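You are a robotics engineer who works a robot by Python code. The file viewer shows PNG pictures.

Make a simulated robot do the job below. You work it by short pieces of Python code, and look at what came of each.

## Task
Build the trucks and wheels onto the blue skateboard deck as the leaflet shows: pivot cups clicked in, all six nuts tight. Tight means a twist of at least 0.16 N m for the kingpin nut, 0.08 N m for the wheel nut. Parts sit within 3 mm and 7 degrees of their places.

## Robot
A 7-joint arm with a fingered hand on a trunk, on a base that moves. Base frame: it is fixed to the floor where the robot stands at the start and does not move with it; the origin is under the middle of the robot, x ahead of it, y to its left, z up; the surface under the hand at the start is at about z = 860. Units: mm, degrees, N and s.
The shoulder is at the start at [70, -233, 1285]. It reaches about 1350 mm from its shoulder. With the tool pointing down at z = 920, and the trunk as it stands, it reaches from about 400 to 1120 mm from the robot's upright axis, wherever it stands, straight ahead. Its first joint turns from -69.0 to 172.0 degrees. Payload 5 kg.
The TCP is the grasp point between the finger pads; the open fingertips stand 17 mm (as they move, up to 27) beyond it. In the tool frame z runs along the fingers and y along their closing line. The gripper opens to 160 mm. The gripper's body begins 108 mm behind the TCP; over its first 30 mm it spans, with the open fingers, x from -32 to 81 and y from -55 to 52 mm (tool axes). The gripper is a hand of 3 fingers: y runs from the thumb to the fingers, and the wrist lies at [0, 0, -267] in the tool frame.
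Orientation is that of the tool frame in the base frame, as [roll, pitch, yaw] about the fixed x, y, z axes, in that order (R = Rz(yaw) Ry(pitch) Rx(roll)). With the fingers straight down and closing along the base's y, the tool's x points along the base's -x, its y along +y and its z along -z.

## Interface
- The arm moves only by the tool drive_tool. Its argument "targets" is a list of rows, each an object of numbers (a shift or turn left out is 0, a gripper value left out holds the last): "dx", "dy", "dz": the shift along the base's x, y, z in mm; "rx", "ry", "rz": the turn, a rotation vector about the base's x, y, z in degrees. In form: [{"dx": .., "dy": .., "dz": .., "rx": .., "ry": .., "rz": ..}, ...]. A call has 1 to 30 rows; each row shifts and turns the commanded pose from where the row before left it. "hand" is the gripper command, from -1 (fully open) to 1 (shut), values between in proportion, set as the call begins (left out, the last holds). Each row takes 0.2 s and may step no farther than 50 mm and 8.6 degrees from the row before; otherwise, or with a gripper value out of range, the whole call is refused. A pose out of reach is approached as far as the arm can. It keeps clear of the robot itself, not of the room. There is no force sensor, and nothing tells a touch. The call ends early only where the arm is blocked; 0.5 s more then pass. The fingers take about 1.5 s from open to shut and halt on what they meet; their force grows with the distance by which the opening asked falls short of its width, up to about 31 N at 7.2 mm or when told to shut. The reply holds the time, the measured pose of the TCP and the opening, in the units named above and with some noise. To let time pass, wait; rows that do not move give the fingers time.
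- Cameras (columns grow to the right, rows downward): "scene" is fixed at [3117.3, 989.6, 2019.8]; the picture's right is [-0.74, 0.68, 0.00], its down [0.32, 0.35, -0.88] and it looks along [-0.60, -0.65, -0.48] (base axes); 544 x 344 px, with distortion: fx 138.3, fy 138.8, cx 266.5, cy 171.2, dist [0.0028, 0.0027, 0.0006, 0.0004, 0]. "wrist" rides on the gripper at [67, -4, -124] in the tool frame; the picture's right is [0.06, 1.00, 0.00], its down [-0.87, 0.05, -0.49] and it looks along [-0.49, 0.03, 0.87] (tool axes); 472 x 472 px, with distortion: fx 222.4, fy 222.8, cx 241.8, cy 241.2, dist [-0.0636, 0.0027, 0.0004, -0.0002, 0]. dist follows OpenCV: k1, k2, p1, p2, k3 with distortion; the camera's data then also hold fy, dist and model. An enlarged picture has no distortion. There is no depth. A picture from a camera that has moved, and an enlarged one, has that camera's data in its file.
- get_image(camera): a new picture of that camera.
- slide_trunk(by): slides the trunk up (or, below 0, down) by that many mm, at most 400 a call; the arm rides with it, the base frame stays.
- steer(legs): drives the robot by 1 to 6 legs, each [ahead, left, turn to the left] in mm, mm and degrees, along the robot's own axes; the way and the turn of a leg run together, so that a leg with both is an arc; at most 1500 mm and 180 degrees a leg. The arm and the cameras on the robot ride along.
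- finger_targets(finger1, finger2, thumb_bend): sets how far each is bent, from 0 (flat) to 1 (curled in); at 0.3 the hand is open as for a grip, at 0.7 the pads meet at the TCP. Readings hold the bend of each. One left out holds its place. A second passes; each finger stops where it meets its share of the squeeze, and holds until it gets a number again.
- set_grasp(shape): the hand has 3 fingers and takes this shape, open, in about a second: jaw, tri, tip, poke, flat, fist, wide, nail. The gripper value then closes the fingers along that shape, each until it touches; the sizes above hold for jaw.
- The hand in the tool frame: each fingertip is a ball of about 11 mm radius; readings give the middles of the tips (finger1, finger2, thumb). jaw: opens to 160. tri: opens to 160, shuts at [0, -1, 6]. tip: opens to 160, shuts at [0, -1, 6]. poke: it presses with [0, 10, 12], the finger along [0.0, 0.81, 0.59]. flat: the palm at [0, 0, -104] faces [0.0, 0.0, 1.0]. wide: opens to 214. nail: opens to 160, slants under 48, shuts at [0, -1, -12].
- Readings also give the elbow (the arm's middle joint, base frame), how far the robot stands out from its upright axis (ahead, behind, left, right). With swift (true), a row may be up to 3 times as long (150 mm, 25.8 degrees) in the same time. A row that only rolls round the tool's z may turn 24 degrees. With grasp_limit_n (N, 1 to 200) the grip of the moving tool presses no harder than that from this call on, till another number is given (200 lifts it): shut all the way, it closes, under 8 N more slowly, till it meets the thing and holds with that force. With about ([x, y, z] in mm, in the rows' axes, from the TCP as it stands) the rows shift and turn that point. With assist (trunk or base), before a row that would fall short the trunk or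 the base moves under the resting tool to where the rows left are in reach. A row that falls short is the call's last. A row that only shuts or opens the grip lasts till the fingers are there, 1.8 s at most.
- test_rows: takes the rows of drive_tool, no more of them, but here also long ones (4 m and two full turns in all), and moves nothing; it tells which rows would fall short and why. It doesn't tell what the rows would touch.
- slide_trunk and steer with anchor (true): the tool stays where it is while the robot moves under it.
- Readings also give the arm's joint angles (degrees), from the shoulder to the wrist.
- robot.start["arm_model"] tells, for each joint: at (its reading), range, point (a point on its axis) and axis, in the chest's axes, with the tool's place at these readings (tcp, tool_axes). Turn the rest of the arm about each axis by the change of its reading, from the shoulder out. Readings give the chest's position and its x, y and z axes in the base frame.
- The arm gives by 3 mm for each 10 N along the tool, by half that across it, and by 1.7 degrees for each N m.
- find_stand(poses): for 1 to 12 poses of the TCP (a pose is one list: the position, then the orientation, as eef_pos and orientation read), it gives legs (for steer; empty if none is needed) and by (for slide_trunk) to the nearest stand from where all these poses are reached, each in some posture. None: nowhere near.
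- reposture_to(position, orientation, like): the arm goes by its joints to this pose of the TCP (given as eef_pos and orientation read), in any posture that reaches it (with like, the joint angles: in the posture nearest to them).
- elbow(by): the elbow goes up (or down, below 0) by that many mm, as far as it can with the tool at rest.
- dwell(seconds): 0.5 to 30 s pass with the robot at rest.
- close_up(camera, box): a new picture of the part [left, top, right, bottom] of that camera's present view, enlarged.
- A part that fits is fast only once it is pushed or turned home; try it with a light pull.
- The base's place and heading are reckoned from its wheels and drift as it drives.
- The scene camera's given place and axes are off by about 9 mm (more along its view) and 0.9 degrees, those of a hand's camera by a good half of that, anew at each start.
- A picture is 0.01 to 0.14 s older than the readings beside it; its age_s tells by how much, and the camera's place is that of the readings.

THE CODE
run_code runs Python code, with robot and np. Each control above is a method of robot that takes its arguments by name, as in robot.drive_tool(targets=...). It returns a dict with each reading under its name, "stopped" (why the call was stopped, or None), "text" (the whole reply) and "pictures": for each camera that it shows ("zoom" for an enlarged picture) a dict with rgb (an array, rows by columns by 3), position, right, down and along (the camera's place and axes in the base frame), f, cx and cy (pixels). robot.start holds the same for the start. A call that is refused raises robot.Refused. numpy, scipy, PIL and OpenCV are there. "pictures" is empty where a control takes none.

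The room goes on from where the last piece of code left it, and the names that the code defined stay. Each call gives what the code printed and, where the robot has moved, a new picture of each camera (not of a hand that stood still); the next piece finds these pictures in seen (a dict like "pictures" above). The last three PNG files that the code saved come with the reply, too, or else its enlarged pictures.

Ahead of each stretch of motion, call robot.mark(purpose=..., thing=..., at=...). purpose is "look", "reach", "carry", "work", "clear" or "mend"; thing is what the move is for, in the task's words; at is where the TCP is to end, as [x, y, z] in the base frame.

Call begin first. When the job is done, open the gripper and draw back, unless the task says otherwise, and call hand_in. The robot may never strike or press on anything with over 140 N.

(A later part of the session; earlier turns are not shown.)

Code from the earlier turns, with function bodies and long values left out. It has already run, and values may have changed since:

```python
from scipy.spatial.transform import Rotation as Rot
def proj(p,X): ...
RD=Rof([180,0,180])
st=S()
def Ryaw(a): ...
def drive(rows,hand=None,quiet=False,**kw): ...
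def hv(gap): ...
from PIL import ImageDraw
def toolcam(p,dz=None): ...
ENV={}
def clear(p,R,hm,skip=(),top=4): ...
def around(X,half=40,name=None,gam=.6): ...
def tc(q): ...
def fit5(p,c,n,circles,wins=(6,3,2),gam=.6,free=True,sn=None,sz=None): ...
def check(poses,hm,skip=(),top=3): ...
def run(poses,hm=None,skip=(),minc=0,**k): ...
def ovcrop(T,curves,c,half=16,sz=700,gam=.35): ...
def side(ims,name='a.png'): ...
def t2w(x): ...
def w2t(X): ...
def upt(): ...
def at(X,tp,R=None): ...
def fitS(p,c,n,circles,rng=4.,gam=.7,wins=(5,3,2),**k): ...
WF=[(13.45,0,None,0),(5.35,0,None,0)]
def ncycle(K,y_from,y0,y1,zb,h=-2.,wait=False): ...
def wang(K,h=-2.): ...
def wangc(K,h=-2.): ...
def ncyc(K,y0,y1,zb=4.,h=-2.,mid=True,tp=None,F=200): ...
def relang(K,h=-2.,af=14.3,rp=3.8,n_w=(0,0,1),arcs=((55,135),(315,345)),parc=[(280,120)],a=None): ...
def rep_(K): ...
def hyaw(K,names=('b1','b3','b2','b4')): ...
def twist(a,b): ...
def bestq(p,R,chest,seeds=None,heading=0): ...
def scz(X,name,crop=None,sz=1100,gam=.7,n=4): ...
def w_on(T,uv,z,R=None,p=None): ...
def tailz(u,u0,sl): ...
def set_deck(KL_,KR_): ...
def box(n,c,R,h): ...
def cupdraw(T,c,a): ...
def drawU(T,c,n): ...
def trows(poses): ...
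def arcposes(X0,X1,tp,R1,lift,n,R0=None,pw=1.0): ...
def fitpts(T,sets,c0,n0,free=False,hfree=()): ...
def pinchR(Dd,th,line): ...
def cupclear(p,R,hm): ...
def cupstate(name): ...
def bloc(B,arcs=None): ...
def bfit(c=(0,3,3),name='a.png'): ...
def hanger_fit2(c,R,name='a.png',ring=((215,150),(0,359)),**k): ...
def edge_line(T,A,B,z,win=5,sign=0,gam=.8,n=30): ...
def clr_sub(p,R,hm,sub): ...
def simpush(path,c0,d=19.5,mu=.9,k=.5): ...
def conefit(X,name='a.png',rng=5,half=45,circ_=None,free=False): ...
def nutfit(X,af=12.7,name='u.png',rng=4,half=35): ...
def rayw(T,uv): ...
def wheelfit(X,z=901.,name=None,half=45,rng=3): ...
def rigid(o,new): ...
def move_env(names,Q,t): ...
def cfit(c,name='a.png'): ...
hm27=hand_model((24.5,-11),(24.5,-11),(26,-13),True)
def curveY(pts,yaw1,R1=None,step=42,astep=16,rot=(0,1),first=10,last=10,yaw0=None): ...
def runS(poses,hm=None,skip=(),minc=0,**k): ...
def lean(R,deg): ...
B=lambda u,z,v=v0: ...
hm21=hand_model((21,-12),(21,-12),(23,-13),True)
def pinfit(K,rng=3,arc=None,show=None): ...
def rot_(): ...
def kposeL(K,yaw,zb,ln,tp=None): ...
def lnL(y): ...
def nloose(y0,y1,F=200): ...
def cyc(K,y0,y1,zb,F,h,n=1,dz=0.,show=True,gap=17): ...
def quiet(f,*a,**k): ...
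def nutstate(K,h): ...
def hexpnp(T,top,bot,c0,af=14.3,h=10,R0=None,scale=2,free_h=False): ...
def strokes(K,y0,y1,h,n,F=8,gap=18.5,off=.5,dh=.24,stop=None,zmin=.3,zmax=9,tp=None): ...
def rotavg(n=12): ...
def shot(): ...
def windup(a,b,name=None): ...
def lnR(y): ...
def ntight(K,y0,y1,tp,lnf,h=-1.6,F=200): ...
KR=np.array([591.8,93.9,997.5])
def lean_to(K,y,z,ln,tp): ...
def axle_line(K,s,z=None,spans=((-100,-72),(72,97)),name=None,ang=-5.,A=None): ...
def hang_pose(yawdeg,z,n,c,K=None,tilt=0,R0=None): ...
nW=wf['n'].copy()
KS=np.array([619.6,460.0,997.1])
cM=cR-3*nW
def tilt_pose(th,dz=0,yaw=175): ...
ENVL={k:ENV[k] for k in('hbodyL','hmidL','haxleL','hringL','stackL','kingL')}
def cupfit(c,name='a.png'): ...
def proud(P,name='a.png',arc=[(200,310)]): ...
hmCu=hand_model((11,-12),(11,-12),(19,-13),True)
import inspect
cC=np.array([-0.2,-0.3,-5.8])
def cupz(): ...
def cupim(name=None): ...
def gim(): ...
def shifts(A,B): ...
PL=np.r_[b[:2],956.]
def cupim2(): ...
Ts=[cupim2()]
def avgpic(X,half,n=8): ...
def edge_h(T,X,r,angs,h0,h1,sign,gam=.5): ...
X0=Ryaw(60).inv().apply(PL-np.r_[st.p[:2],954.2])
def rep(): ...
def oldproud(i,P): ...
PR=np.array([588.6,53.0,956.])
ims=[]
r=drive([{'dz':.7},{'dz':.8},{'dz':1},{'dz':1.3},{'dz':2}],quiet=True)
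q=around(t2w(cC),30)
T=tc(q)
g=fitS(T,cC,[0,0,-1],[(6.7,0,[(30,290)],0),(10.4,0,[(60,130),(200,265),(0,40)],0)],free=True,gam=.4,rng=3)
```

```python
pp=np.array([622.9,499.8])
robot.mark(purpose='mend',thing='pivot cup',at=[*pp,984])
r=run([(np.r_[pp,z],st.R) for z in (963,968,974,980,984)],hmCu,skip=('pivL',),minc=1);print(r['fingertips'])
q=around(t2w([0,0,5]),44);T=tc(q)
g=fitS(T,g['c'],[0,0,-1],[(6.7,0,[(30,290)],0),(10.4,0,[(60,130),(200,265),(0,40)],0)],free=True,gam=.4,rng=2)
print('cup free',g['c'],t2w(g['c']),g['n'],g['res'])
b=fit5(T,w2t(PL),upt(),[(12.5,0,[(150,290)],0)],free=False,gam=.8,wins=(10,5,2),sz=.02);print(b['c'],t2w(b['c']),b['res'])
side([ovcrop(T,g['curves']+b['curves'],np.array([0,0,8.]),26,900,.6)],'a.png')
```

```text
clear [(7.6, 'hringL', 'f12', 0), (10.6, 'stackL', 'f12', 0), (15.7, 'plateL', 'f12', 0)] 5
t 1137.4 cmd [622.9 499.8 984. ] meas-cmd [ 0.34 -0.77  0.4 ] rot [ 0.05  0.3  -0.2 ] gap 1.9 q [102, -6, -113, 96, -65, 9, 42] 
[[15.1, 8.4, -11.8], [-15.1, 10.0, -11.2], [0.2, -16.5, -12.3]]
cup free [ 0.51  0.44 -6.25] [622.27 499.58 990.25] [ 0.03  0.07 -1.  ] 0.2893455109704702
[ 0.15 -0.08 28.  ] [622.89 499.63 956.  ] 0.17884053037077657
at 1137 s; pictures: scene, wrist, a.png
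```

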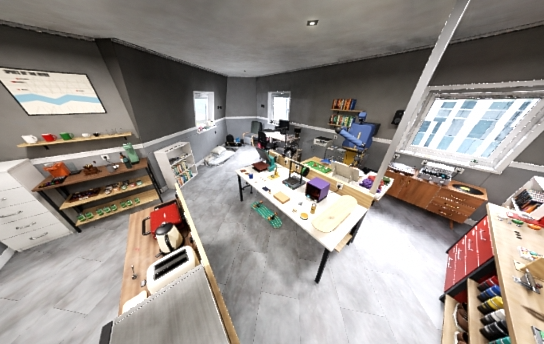

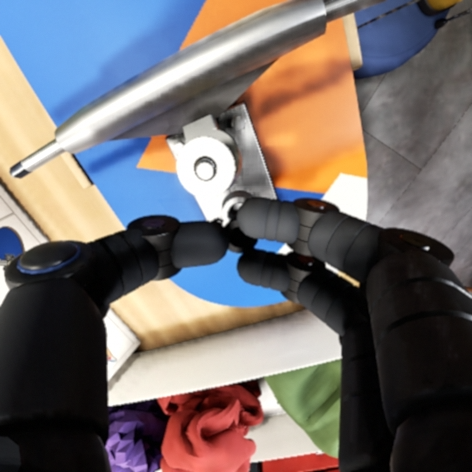

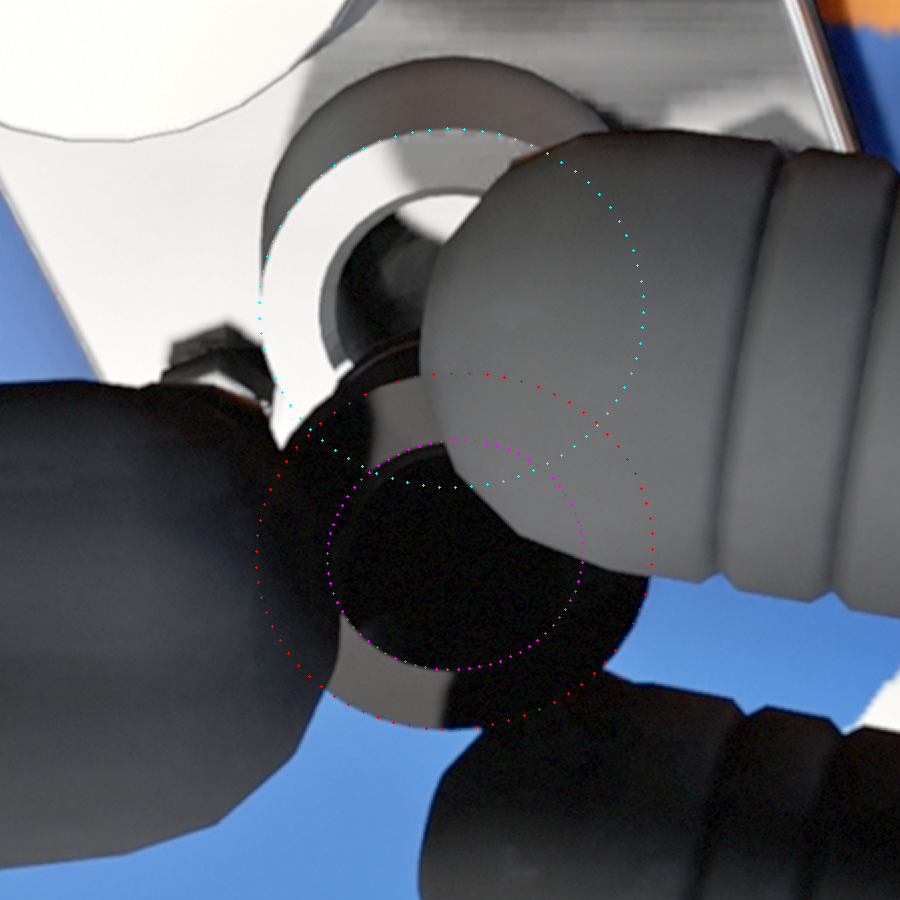

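```python
robot.mark(purpose='carry',thing='pivot cup',at=[*pp,955.0])
r=run([(np.r_[pp,z],st.R) for z in (979,973,967.5,963.5,960,957.3,955.0)],hmCu,skip=('pivL',),minc=1);print(r['fingertips'])
q=around(t2w(cC),30);T=tc(q)
g=fitS(T,g['c'],[0,0,-1],[(6.7,0,[(30,290)],0),(10.4,0,[(60,130),(200,265),(0,40)],0)],free=True,gam=.4,rng=2)
print('cup free',g['c'],t2w(g['c']),g['n'],g['res'])
assert abs(g['n'][2])>.98 and g['c'][2]>-9.5
r=drive([{}],hand=hv(20),grasp_limit_n=30,quiet=True);print(r['clock'],r['finger_gap'],r['fingertips'])
t=np.array(r['fingertips']);assert t[2,1]<-20.5 and t[0,1]>13
PL=np.array([622.85,499.55,956.])
p1=at(np.r_[PL[:2],961.5],[0,t[2,1]+1.5,0]);print(p1,clear(p1-[0,0,10],st.R,hm21,skip=('pivL',)))
robot.mark(purpose='work',thing='pivot cup',at=(p1-[0,0,12]).tolist())
r=run([(np.r_[pp,958.8],st.R),(np.r_[pp+(p1[:2]-pp)*.15,962],st.R),(np.r_[pp+(p1[:2]-pp)*.65,962.3],st.R),(p1,st.R),(p1,st.R)],hm21,skip=('pivL',));print(r['fingertips'])
T_,im=cupim2();side([im],'a.png')
```

```text
clear [(7.6, 'hringL', 'f12', 2), (10.0, 'plateL', 'f12', 6), (10.6, 'stackL', 'f12', 0)] 7
t 1139.0 cmd [622.9 499.8 955. ] meas-cmd [ 0.54 -0.04 -0.59] rot [ 0.14  0.44 -0.12] gap 1.3 q [100, -6, -114, 95, -64, 8, 41] 
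[[14.9, 8.1, -11.9], [-15.1, 10.0, -11.2], [-0.3, -16.6, -12.1]]
cup free [ 0.49  0.81 -6.35] [621.96 499.78 961.35] [ 0.02  0.05 -1.  ] 0.34685413607787086
1140.0 18.7 [[14.6, 20.4, -11.4], [-15.4, 20.8, -10.7], [0.2, -21.9, -12.8]]
[605.18 509.75 961.5 ] [(7.5, 'plateL', 'th2'), (8.1, 'hringL', 'th2'), (11.1, 'stackL', 'th2'), (16.0, 'deck', 'f12')]
clear [(8.1, 'hringL', 'th2', 3), (11.1, 'stackL', 'th2', 3), (11.3, 'plateL', 'f12', 0)] 5
t 1141.1 cmd [605.18 509.75 961.5 ] meas-cmd [-0.42  0.05 -0.34] rot [ 0.12  0.32 -0.17] gap 18.8 q [100, -7, -114, 96, -64, 7, 43] 
[[14.6, 20.4, -11.4], [-15.4, 20.8, -10.7], [0.2, -21.9, -12.8]]
at 1141 s; pictures: scene, wrist, a.png
```

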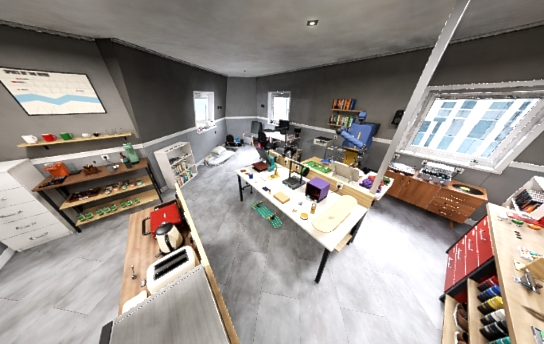

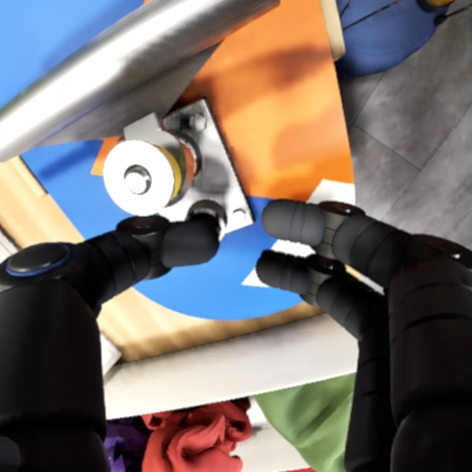

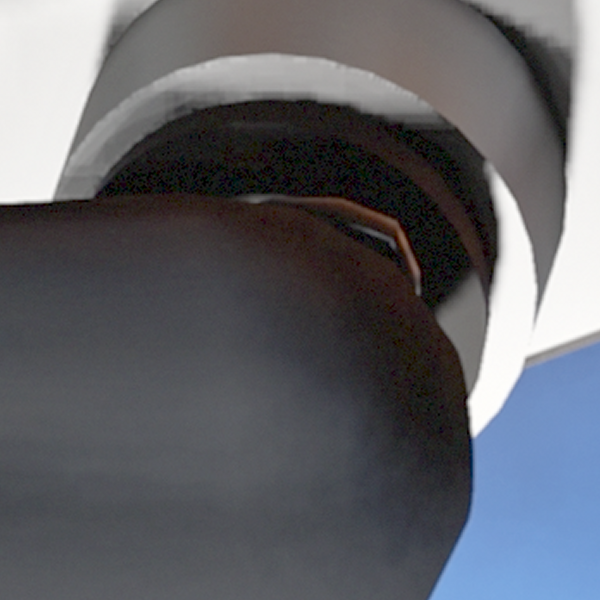

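```python
X0=w2t(PL);z0=st.p[2];LOGP=[]
def rep2(r=None):
    q=around(PL+[0,0,3],34);T_=tc(q)
    b2=edge_h(T_,X0,12.5,range(-25,-4,3),-13,2.5,-1,.7) if False else None
    return T_
def meas(prev):
    q=around(PL+[0,0,3],34);T_=tc(q)
    b=edge_h(T_,X0,12.5,range(-20,1,3),prev-3.5,prev+1.5,-1,.7)
    cu=edge_h(T_,X0,10.4,range(-25,-4,3),b-4,b+1.5,1,.5)
    im=ovcrop(T_,[],X0+[0,0,b-3],15,400,.45)
    print('cmd %.2f hand %.2f give %.2f  flange gap %.2f'%(st.p[2]-z0,b,b-(st.p[2]-z0),b-cu),np.round(np.array(st.last['eef_pos'])-st.p,1),st.last['fingertips'][2])
    LOGP.append((st.p[2]-z0,b,b-cu,im));return b
b=meas(0)
r=drive([{'dz':-1.5},{'dz':-1.5},{},{}],quiet=True);b=meas(b-2)
for k in range(3):
    r=drive([{'dz':-1.2},{},{}],quiet=True);b=meas(b)
side([x[3] for x in LOGP],'a.png')
```

```text
cmd 0.00 hand -1.55 give -1.55  flange gap 0.50 [ 1.1 -0.8 -1.8] [0.2, -21.9, -12.8]
cmd -3.00 hand -2.55 give 0.45  flange gap 0.55 [ 1.  -0.2 -1. ] [0.2, -21.9, -12.8]
cmd -4.20 hand -4.15 give 0.05  flange gap 1.50 [ 1.3 -0.9 -1.2] [0.2, -21.9, -12.8]
cmd -5.40 hand -5.00 give 0.40  flange gap 1.40 [ 1.8 -0.6 -1.1] [-0.4, -21.6, -14.0]
cmd -6.60 hand -4.95 give 1.65  flange gap 0.95 [ 1.9 -0.6  0.3] [0.4, -23.0, -12.4]
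at 1145 s; pictures: scene, wrist, a.png
```

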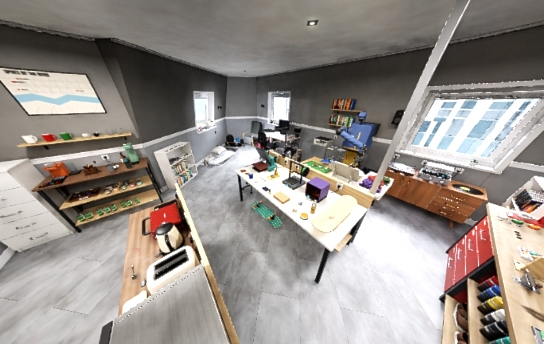

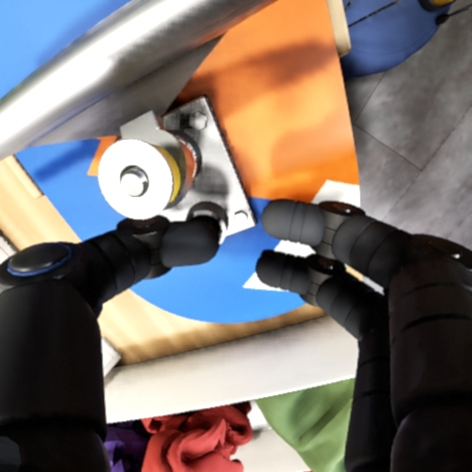

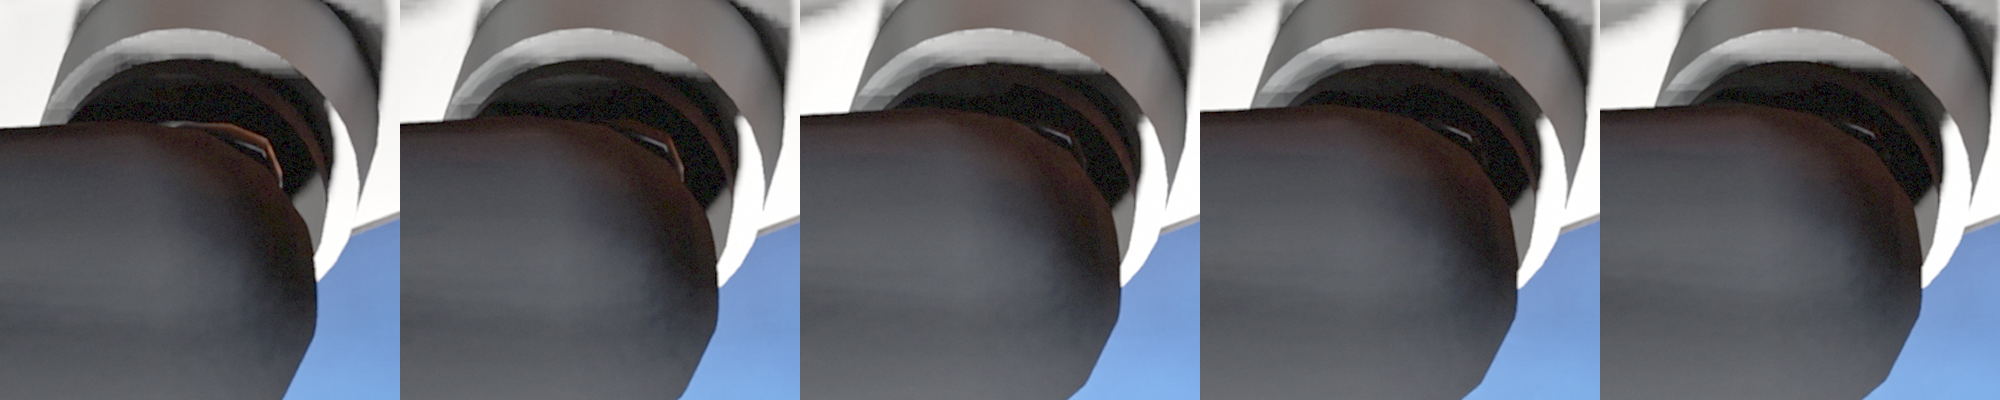

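```python
for k in range(4):
    r=drive([{'dz':-1.3},{},{}],quiet=True);b=meas(b)
side([x[3] for x in LOGP[-5:]],'a.png')
```

```text
cmd -7.90 hand -6.10 give 1.80  flange gap 0.35 [ 0.8 -1.4 -0.3] [-0.1, -22.1, -13.4]
cmd -9.20 hand -6.75 give 2.45  flange gap 0.20 [ 0.9 -1.6  0.8] [-0.1, -22.1, -13.4]
cmd -10.50 hand -6.55 give 3.95  flange gap 0.40 [ 0.9 -1.4  2. ] [-0.1, -22.1, -13.4]
cmd -11.80 hand -6.90 give 4.90  flange gap 0.40 [ 1.3 -1.6  3.3] [-0.1, -21.0, -14.0]
at 1148 s; pictures: scene, wrist, a.png
```

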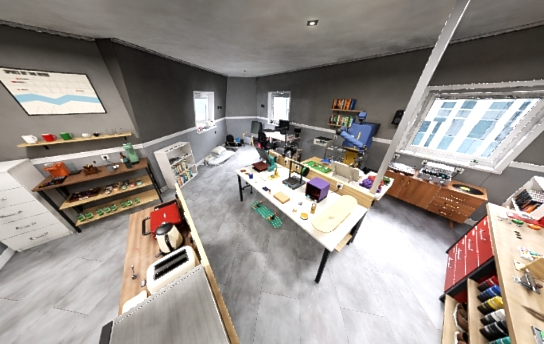

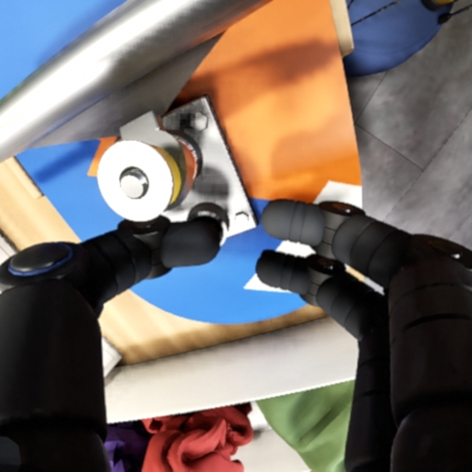

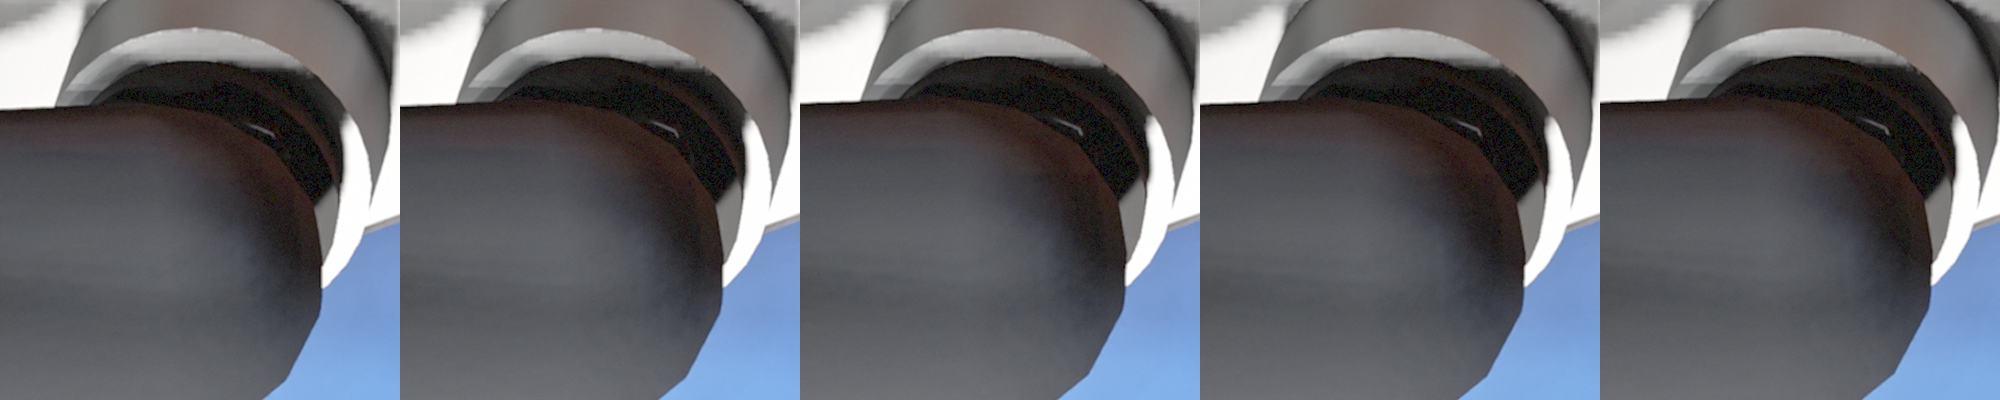

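```python
r=drive([{'dz':-1.3},{'dz':-1.3},{}],quiet=True);b=meas(b)
p0=st.p.copy();pc=at(np.r_[PL[:2],954.2],[0,-0.6,0]);print(pc)
robot.mark(purpose='work',thing='pivot cup',at=(pc+[0,0,2]).tolist())
r=run([(np.r_[p0[:2],z],st.R) for z in (951,956,960.5)]+[(np.r_[p0[:2]+(pc-p0)[:2]*u,z],st.R) for u,z in ((.25,962.5),(.7,962.5),(1,961),(1,957.5),(1,954.2),(1,954.2))],hm21,skip=('pivL',));print(r['fingertips'])
bb,h=proud(PL,'b.png')
```

```text
cmd -14.40 hand -7.35 give 7.05  flange gap 0.30 [ 1.2 -1.1  5.7] [-0.1, -21.0, -14.0]
[622.33 499.85 954.2 ]
clear [(4.4, 'plateL', 'th2', 0), (8.1, 'hringL', 'th2', 0), (11.1, 'stackL', 'th2', 0)] 9
t 1151.2 cmd [622.33 499.85 954.2 ] meas-cmd [ 0.41 -0.48 -0.04] rot [ 0.15  0.36 -0.13] gap 21.0 q [100, -6, -114, 95, -64, 7, 41] 
[[14.6, 20.4, -11.4], [-15.4, 20.8, -10.7], [-0.8, -22.5, -13.0]]
boss [623.12 499.58 956.  ] cup [622.99 499.33 959.76] 0.16 0.21 proud 3.23
at 1151 s; pictures: scene, wrist, b.png
```

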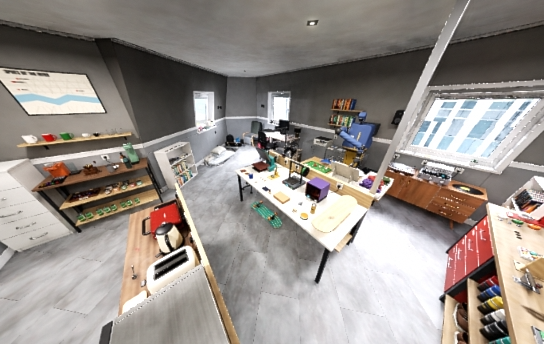

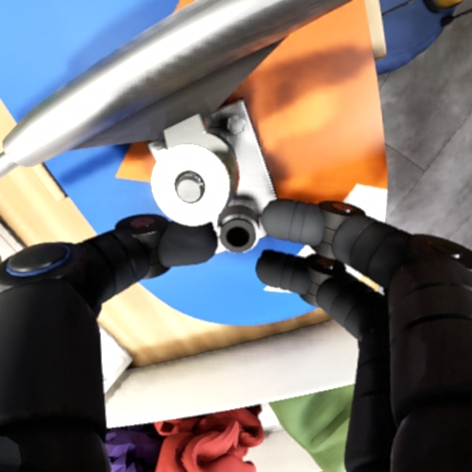

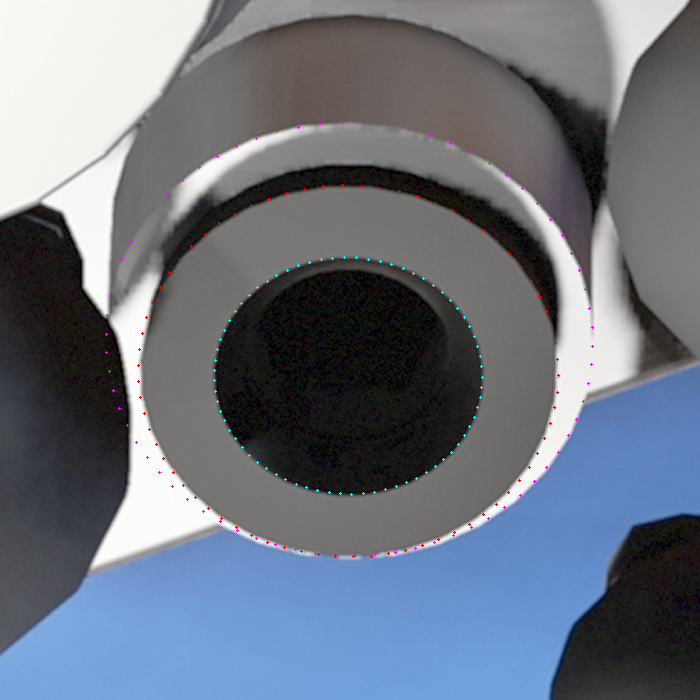

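```python
PL=np.array([623.1,499.55,956.]);X0=w2t(PL);Ts=[]
def rep():
    Ts.append(cupim2());T_=Ts[-1][0]
    b=edge_h(T_,X0,12.5,range(-30,-9,3),13,23,1);b2=edge_h(T_,X0,12.5,range(-22,-9,2),b-18,b-13.5,-1);cu=edge_h(T_,X0,10.4,range(-22,-9,2),b2-6,b2-1.5,-1)
    print('cmd %.2f boss foot %.2f top %.2f cup near %.2f cup-boss %.2f'%(st.p[2]-954.2,b,b2,cu,b2-cu),st.last['fingertips'])
rep()
r=drive([{}],hand=hv(2),grasp_limit_n=1.5,quiet=True);print(r['clock'],r['finger_gap'])
rep()
r=drive([{'dz':.6},{'dz':.6},{},{}],quiet=True);rep()
side([x[1] for x in Ts],'a.png')
```

```text
cmd 0.00 boss foot 15.50 top -0.05 cup near -3.00 cup-boss 2.95 [[14.6, 20.4, -11.4], [-15.4, 20.8, -10.7], [-0.8, -22.5, -13.0]]
1152.8 4.4
cmd 0.00 boss foot 16.40 top 0.65 cup near -2.15 cup-boss 2.80 [[15.0, 10.1, -12.3], [-15.2, 11.8, -11.0], [0.1, -18.5, -12.1]]
cmd 1.20 boss foot 16.70 top 0.95 cup near -1.95 cup-boss 2.90 [[15.0, 10.1, -12.3], [-15.2, 11.8, -11.0], [0.6, -18.1, -13.3]]
at 1154 s; pictures: scene, wrist, a.png
```

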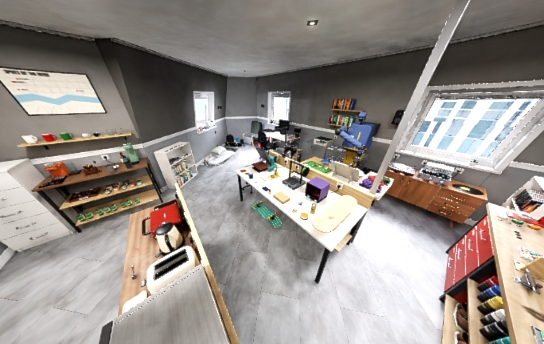

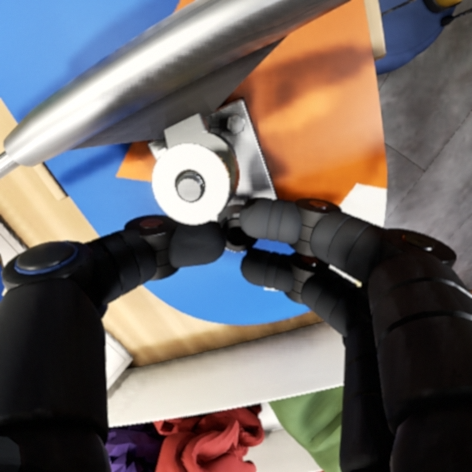

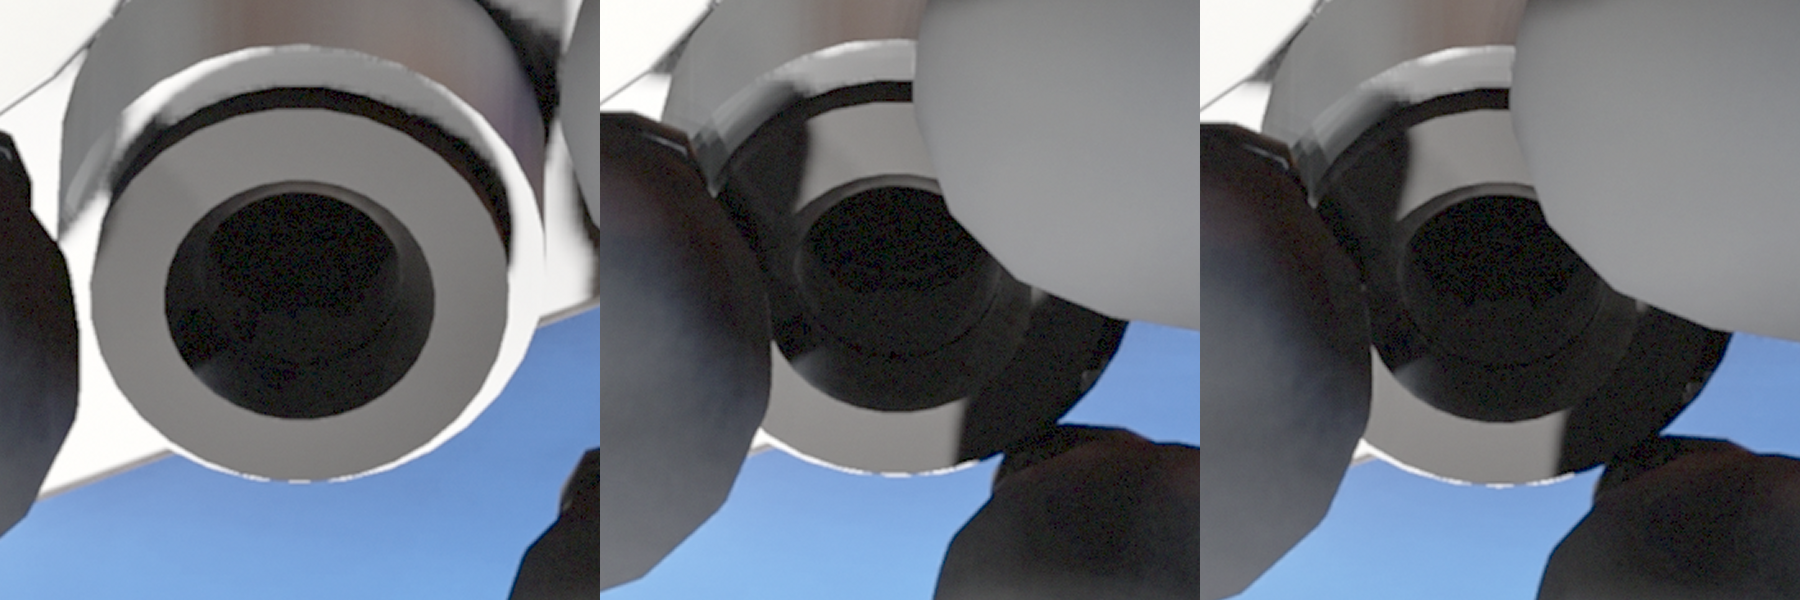

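```python
r=drive([{'dz':.7},{},{}],quiet=True);rep()
side([x[1] for x in Ts[-3:]],'a.png')
```

```text
cmd 1.90 boss foot 17.95 top 2.25 cup near -0.55 cup-boss 2.80 [[15.0, 10.1, -12.3], [-15.2, 11.8, -11.0], [0.6, -18.1, -13.3]]
at 1155 s; pictures: scene, wrist, a.png
```

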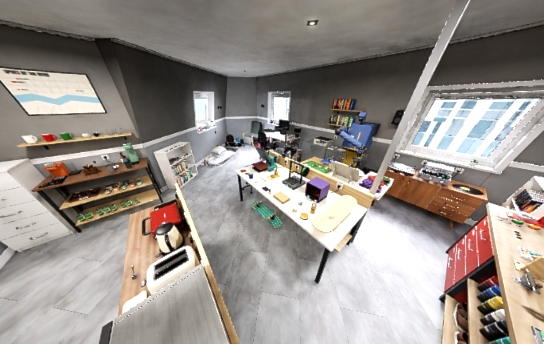

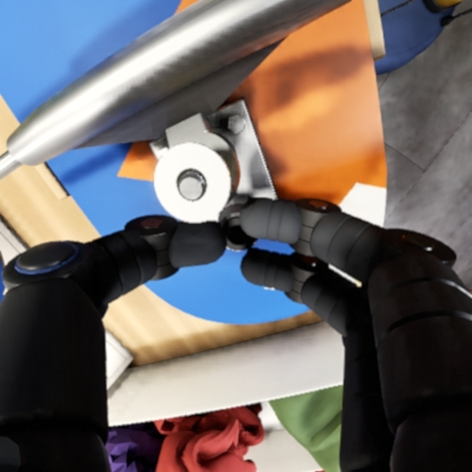

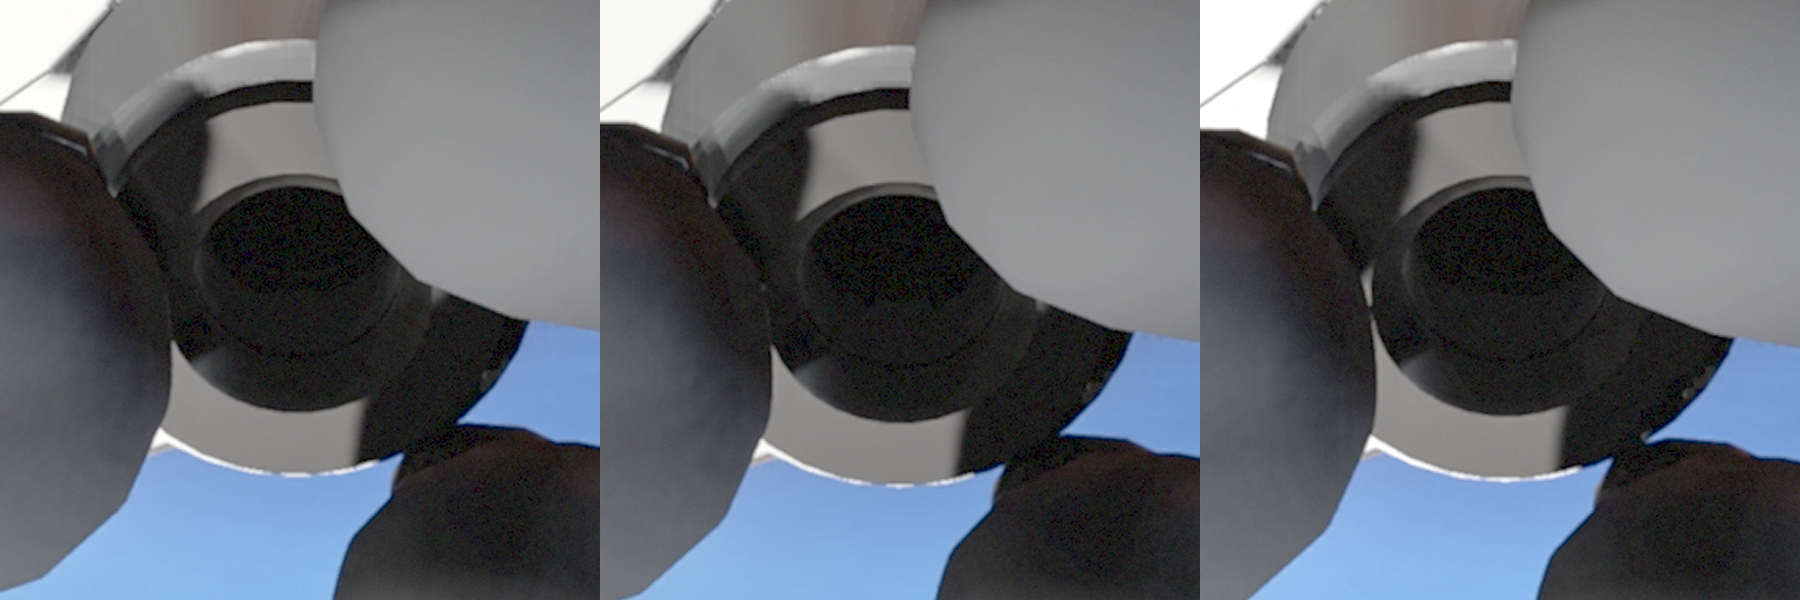

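```python
robot.mark(purpose='clear',thing='pivot cup',at=st.p.tolist())
r=drive([{}],hand=hv(24),grasp_limit_n=5,quiet=True);print(r['clock'],r['finger_gap'],r['fingertips'])
print(proud(PL))
for i in range(466,489):
    p,R,r=st.log[i];print(i,r['clock'],p,np.round((R*RD.inv()).as_euler('xyz',degrees=True),1),np.round(np.array(r['eef_pos'])-p,1),r['shape'],r['finger_gap'],r['fingertips'])
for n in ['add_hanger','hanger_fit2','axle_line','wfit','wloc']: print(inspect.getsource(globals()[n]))
print(WF,cM,nW,KS,ENVL.keys())
for n in ENV:
    if n.endswith('L'): print(n,ENV[n] if ENV[n][0]!='box' else ENV[n][1::2])
```

```text
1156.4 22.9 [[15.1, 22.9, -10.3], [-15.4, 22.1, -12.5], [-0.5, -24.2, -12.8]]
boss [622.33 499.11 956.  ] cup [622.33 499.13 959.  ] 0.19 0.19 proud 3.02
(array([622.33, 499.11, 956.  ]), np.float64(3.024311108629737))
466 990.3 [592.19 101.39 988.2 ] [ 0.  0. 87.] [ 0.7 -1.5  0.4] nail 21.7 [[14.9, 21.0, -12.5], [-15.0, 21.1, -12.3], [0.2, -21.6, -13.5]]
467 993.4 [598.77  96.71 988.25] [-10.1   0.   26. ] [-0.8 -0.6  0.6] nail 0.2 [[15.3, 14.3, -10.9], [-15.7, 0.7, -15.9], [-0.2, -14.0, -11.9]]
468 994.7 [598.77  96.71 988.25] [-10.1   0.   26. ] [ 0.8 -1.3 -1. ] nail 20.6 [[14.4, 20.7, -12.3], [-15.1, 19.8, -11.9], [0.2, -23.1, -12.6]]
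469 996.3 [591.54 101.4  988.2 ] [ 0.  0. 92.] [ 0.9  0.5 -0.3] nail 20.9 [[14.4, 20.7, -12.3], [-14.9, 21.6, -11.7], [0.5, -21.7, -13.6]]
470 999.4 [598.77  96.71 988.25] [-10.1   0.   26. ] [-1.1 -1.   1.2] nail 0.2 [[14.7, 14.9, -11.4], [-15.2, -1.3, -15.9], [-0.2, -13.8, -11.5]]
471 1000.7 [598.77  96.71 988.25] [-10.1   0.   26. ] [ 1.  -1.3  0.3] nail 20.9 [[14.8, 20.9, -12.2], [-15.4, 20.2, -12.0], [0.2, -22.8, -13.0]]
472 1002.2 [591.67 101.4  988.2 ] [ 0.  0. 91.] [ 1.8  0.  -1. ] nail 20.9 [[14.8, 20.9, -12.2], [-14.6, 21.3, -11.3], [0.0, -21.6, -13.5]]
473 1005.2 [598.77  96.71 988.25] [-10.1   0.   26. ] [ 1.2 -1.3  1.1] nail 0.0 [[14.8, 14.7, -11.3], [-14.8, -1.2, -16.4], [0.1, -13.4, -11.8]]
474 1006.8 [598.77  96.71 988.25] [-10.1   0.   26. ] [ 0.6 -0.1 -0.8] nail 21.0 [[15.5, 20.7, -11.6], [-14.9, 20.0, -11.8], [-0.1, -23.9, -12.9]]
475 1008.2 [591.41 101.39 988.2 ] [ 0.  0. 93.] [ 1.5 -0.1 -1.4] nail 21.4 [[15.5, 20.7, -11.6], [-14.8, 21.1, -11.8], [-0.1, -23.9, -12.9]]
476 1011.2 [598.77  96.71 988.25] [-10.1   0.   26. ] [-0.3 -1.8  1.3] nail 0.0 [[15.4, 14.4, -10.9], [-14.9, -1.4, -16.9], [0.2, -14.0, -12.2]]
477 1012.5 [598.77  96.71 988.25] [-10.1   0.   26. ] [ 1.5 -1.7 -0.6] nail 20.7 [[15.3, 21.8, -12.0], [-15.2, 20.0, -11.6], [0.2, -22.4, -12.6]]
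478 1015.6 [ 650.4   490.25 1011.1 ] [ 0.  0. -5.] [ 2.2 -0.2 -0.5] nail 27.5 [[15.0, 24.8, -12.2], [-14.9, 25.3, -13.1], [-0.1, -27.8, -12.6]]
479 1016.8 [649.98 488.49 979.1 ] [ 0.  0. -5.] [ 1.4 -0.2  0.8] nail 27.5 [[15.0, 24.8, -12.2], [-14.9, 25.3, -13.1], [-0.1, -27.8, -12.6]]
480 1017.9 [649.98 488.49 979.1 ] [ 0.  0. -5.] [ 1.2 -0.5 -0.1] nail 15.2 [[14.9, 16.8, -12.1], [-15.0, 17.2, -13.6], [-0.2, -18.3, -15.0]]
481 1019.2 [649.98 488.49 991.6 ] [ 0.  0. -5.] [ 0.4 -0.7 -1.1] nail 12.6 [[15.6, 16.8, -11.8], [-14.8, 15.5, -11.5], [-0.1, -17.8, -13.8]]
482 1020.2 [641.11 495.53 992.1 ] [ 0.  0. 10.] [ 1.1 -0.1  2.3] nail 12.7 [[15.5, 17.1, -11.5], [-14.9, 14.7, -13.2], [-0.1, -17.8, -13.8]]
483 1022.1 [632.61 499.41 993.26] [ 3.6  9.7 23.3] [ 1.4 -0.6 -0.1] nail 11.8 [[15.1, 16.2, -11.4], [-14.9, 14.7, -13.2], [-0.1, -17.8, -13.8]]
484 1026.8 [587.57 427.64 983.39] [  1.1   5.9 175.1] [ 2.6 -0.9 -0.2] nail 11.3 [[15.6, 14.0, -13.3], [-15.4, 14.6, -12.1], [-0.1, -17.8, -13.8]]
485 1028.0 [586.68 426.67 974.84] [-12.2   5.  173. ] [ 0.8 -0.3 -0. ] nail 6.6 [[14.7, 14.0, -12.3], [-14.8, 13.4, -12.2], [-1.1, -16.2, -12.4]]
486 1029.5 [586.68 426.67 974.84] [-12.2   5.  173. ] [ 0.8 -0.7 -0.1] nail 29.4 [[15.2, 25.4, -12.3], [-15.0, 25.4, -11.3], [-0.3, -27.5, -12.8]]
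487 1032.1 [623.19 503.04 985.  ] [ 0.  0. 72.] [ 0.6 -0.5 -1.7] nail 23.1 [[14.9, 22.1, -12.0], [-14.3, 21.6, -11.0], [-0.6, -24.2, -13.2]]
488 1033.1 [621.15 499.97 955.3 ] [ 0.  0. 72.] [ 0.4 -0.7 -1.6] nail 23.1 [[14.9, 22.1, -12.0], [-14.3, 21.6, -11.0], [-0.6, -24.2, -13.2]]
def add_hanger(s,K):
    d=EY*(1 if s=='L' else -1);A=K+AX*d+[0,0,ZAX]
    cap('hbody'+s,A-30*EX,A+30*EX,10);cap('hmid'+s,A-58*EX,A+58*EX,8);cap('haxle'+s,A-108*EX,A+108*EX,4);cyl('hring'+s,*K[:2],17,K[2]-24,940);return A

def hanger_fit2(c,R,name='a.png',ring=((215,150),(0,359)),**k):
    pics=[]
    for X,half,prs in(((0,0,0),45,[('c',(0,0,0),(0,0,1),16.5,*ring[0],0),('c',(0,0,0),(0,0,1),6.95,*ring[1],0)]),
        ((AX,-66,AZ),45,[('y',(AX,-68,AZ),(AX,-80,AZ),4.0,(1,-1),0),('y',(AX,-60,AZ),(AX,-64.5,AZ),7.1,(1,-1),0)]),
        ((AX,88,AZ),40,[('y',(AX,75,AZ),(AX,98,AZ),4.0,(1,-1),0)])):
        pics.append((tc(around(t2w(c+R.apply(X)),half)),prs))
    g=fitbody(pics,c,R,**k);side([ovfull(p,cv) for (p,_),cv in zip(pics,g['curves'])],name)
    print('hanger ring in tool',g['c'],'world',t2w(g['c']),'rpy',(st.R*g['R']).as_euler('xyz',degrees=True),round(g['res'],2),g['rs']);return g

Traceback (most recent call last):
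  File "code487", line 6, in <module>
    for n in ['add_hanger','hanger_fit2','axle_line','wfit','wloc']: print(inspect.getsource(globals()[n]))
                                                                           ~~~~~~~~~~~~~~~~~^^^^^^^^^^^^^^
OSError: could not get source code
at 1156 s; pictures: scene, wrist, a.png
```

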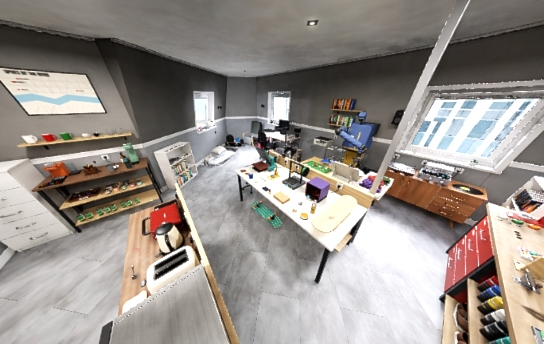

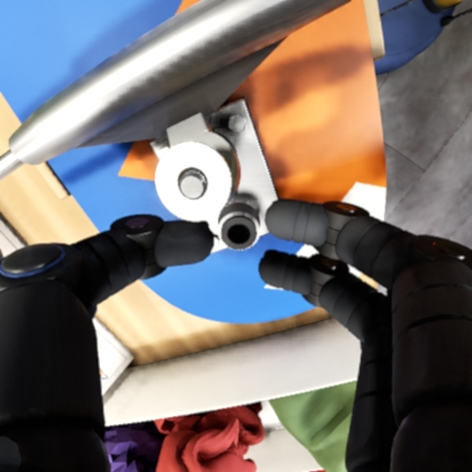

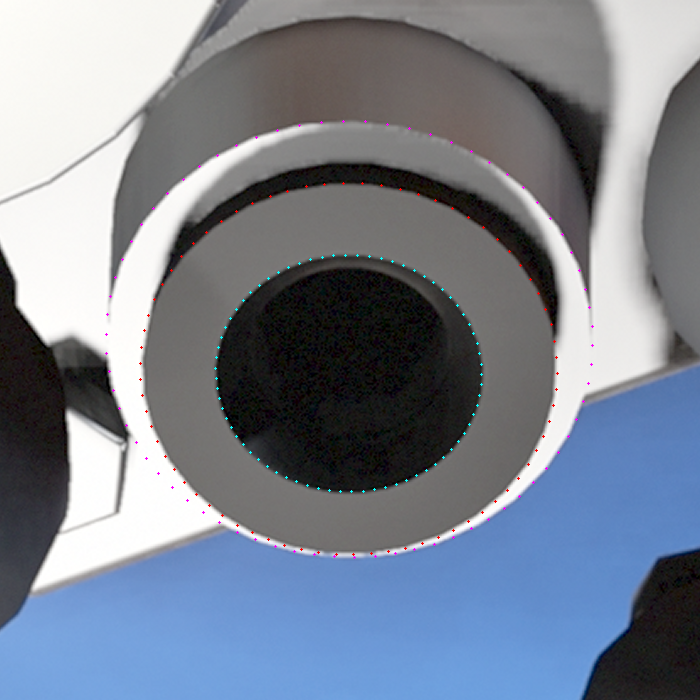

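```python
print(WF,cM,nW,KS,ENVL.keys())
for n in ENV:
    if n.endswith('L'): print(n,ENV[n] if ENV[n][0]!='box' else ENV[n][1::2])
for i,(p,R,r) in enumerate(st.log[:330]):
    if r['shape']=='jaw' and 9<r['finger_gap']<18 and (np.linalg.norm(p[:2]-KS[:2])<60 or np.linalg.norm(p[:2]-KR[:2])<60) and p[2]>975: print(i,r['clock'],p,np.round((R*RD.inv()).as_euler('xyz',degrees=True),1),r['finger_gap'],r['fingertips'])
```

```text
[(13.45, 0, None, 0), (5.35, 0, None, 0)] [ 28.43 -35.56  11.1 ] [ 0.09  0.07 -0.99] [619.6 460.  997.1] dict_keys(['hbodyL', 'hmidL', 'haxleL', 'hringL', 'stackL', 'kingL'])
wallL (array([950.86, 189.29, 871.5 ]), array([162.5,   2. ,  11.5]))
plateL (array([623.36, 478.94, 938.  ]), array([29., 39.,  8.]))
kingL ('cyl', array([619.6, 460. ]), 4.8, 940, 997.1)
pivL ('cyl', array([622.7, 499. ]), 12.5, 940, 956)
bossL ('cyl', array([622.2, 457.8]), 13.5, 940, 952)
stackL ('cyl', array([619.6, 460. ]), 13.5, 940, 994)
hbodyL ('cap', array([586.32, 423.76, 983.1 ]), array([646.09, 418.53, 983.1 ]), 9)
hmidL ('cap', array([558.42, 426.2 , 983.1 ]), array([673.98, 416.09, 983.1 ]), 8)
haxleL ('cap', array([508.61, 430.56, 983.1 ]), array([723.79, 411.74, 983.1 ]), 4)
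hringL ('cyl', array([619.6, 460. ]), 16.5, 968, 981)
27 73.3 [ 631.18  462.62 1026.09] [ 1.6 -1.  85. ] 13.2 [[14.4, 12.2, 4.5], [-14.5, 19.3, 6.2], [0.1, -17.7, 3.9]]
28 74.2 [ 630.91  462.75 1016.53] [ 1.2  2.  85. ] 13.2 [[14.4, 12.2, 4.5], [-14.5, 19.3, 6.2], [0.1, -17.7, 3.9]]
37 92.6 [ 651.68  494.69 1041.17] [ 0.4 -0.2 -5.3] 12.4 [[14.7, 16.6, 6.1], [-14.5, 15.2, 5.5], [0.0, -17.3, 3.6]]
38 94.8 [651.68 494.29 999.17] [ 0.4 -0.2 -5.3] 12.4 [[14.7, 16.6, 6.1], [-14.5, 15.2, 5.5], [0.0, -17.3, 3.6]]
39 95.8 [651.68 494.29 992.17] [ 0.4 -0.2 -5.3] 12.7 [[14.7, 16.6, 6.1], [-14.5, 15.2, 5.5], [0.0, -17.3, 3.6]]
40 96.2 [651.68 494.29 996.17] [ 0.4 -0.2 -5.3] 12.6 [[14.7, 16.6, 6.1], [-14.5, 15.2, 5.5], [0.0, -17.3, 3.6]]
107 233.8 [ 628.09  450.17 1023.6 ] [  0.   0. 125.] 13.7 [[15.4, 18.7, 6.0], [-14.5, 18.7, 6.1], [-0.5, -18.7, 5.4]]
108 234.7 [ 628.6   451.34 1007.1 ] [  0.   0. 126.] 13.7 [[15.4, 18.7, 6.0], [-14.5, 18.7, 6.1], [-0.5, -18.7, 5.4]]
111 239.2 [ 631.58  454.91 1007.8 ] [  0.   0. 162.] 17.8 [[15.3, 18.4, 6.0], [-15.0, 18.6, 6.2], [-0.4, -19.3, 4.4]]
113 244.1 [ 631.58  454.91 1007.8 ] [  0.   0. 162.] 16.9 [[15.1, 19.2, 6.3], [-15.1, 18.5, 6.0], [0.2, -19.9, 5.0]]
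115 248.6 [ 631.58  454.91 1007.8 ] [  0.   0. 162.] 17.6 [[15.0, 18.9, 6.3], [-15.2, 19.2, 5.4], [-0.1, -19.9, 4.2]]
117 253.1 [ 631.58  454.91 1007.5 ] [  0.   0. 162.] 17.2 [[15.3, 19.1, 6.0], [-15.0, 18.9, 5.7], [-0.1, -20.0, 4.7]]
119 257.9 [ 631.53  454.79 1006.9 ] [  0.   0. 161.] 15.6 [[15.0, 19.0, 6.8], [-15.4, 18.8, 6.1], [-0.2, -19.2, 5.3]]
121 262.4 [ 631.53  454.79 1006.6 ] [  0.   0. 161.] 16.5 [[15.5, 18.8, 6.6], [-14.9, 19.1, 6.1], [-0.5, -20.1, 4.6]]
123 266.9 [ 631.53  454.79 1006.3 ] [  0.   0. 161.] 16.1 [[15.1, 17.8, 6.8], [-15.4, 19.0, 7.4], [-1.0, -19.3, 5.0]]
125 271.6 [ 631.53  454.79 1006.  ] [  0.   0. 161.] 17.4 [[14.6, 18.8, 6.2], [-15.2, 19.7, 7.3], [-0.4, -20.6, 3.6]]
127 276.2 [ 630.97  454.33 1005.6 ] [  0.   0. 158.] 16.3 [[16.0, 19.1, 5.4], [-15.1, 18.8, 6.2], [0.0, -18.7, 5.0]]
129 280.9 [ 630.97  454.33 1005.3 ] [  0.   0. 158.] 16.8 [[15.2, 19.3, 5.7], [-15.5, 20.2, 5.9], [-0.2, -19.4, 4.4]]
131 285.4 [ 630.97  454.33 1005.  ] [  0.   0. 158.] 16.1 [[15.2, 19.8, 6.6], [-15.2, 19.1, 6.3], [-0.3, -18.6, 3.9]]
133 290.2 [ 630.97  454.33 1004.7 ] [  0.   0. 158.] 17.0 [[14.6, 18.9, 5.5], [-15.1, 18.7, 5.6], [0.2, -20.8, 4.5]]
135 294.6 [ 630.97  454.33 1004.5 ] [  0.   0. 158.] 17.5 [[14.4, 17.9, 5.7], [-15.3, 17.8, 5.4], [0.3, -18.5, 3.9]]
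137 298.9 [ 630.97  454.33 1004.3 ] [  0.   0. 158.] 17.8 [[14.7, 18.7, 7.3], [-15.1, 19.3, 5.9], [0.2, -19.9, 4.2]]
139 303.4 [ 630.97  454.33 1004.1 ] [  0.   0. 158.] 15.8 [[14.8, 19.6, 5.6], [-15.2, 18.9, 5.6], [-0.1, -19.7, 4.5]]
141 308.1 [ 630.91  454.21 1003.9 ] [  0.   0. 157.] 16.5 [[14.4, 19.1, 6.2], [-15.5, 18.4, 6.2], [-0.4, -19.3, 3.6]]
143 312.4 [ 630.91  454.21 1003.7 ] [  0.   0. 157.] 16.6 [[14.1, 18.4, 6.3], [-14.5, 18.5, 5.9], [0.1, -19.4, 4.1]]
145 316.9 [ 630.91  454.21 1004.  ] [  0.   0. 157.] 16.5 [[14.8, 19.5, 5.7], [-15.3, 18.7, 6.4], [0.1, -19.4, 4.1]]
147 321.2 [ 630.61  454.81 1003.8 ] [  0.   0. 157.] 17.0 [[15.2, 18.9, 5.7], [-15.3, 19.4, 6.4], [-1.3, -18.2, 3.5]]
148 322.4 [ 627.45  451.57 1032.6 ] [  0.   0. 122.] 16.6 [[15.2, 18.9, 5.7], [-15.3, 19.4, 6.4], [0.9, -21.0, 4.8]]
215 450.2 [586.41  63.57 994.06] [-3.9 15.6 98.4] 15.8 [[14.9, 19.1, 6.2], [-14.8, 17.7, 6.3], [0.4, -18.0, 4.3]]
216 451.1 [586.03  62.59 977.11] [-3.9 15.6 98.4] 15.8 [[14.9, 19.1, 6.2], [-14.8, 17.7, 6.3], [0.4, -18.0, 4.3]]
268 535.9 [ 594.75   92.99 1027.2 ] [ 0.  0. 85.] 11.2 [[15.2, 16.0, 6.7], [-14.8, 16.2, 7.0], [-0.4, -18.4, 5.5]]
269 536.8 [ 594.16   92.68 1018.05] [-3.3  0.9 85. ] 11.2 [[15.2, 16.0, 6.7], [-14.8, 16.2, 7.0], [-0.4, -18.4, 5.5]]
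270 537.7 [ 594.61   93.83 1004.05] [-3.3  0.9 85. ] 11.2 [[15.2, 16.0, 6.7], [-14.8, 16.2, 7.0], [-0.4, -18.4, 5.5]]
278 551.4 [ 622.39   56.64 1036.6 ] [ 0.  0. -5.] 12.2 [[15.1, 17.0, 6.3], [-15.1, 16.1, 5.5], [0.5, -17.2, 5.0]]
279 552.4 [ 619.64   57.61 1023.6 ] [ 0.  0. -5.] 12.1 [[15.1, 17.0, 6.3], [-15.1, 16.1, 5.5], [0.5, -17.5, 5.0]]
280 553.9 [620.63  58.04 998.53] [ 0.   0.  -4.5] 12.1 [[15.1, 17.0, 6.3], [-15.1, 16.1, 5.5], [0.5, -17.5, 5.0]]
at 1156 s; pictures: none, as the robot has not moved
```

```python
KS=np.array([619.6,459.6,997.1])
tl=np.radians(22)
def hangR(yaw,tilt):   # hand (and hanger) turned by yaw, the axle side dipped by tilt
    R=Ryaw(yaw);return Rot.from_rotvec(R.apply([1,0,0])*np.radians(tilt))*R
for s in (22,-22): print(s,hangR(175,s).apply([0,1,0]))
G0_=np.array([587.3,423.7,983.1])
Rg=hangR(175,22)
pre=at(G0_,[0,-.5,5+48],Rg)
robot.mark(purpose='reach',thing='hanger',at=at(G0_,[0,-.5,5],Rg).tolist())
poses=curveY([st.p+[0,1,22],st.p+[-2,-4,52],np.array([603,455,1036.]),pre],175,Rg,rot=(.3,1),astep=20)
print(len(poses),check(poses,hm27,skip=('pivL',)),pre,trows(poses))
```

```text
22 [-0.08 -0.92 -0.37]
-22 [-0.08 -0.92  0.37]
9 [(9.6, 'hringL', 'th2', 0), (12.5, 'stackL', 'th2', 1), (15.0, 'plateL', 'f12', 0)] [ 585.53  403.46 1032.05] every row is in reach
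fingertips at the last pose, as now bent (base frame): [[599.0, 376.0, 1033.0], [569.0, 379.0, 1034.0], [588.0, 420.0, 1052.0]]
at 1156 s; pictures: scene, wrist
```

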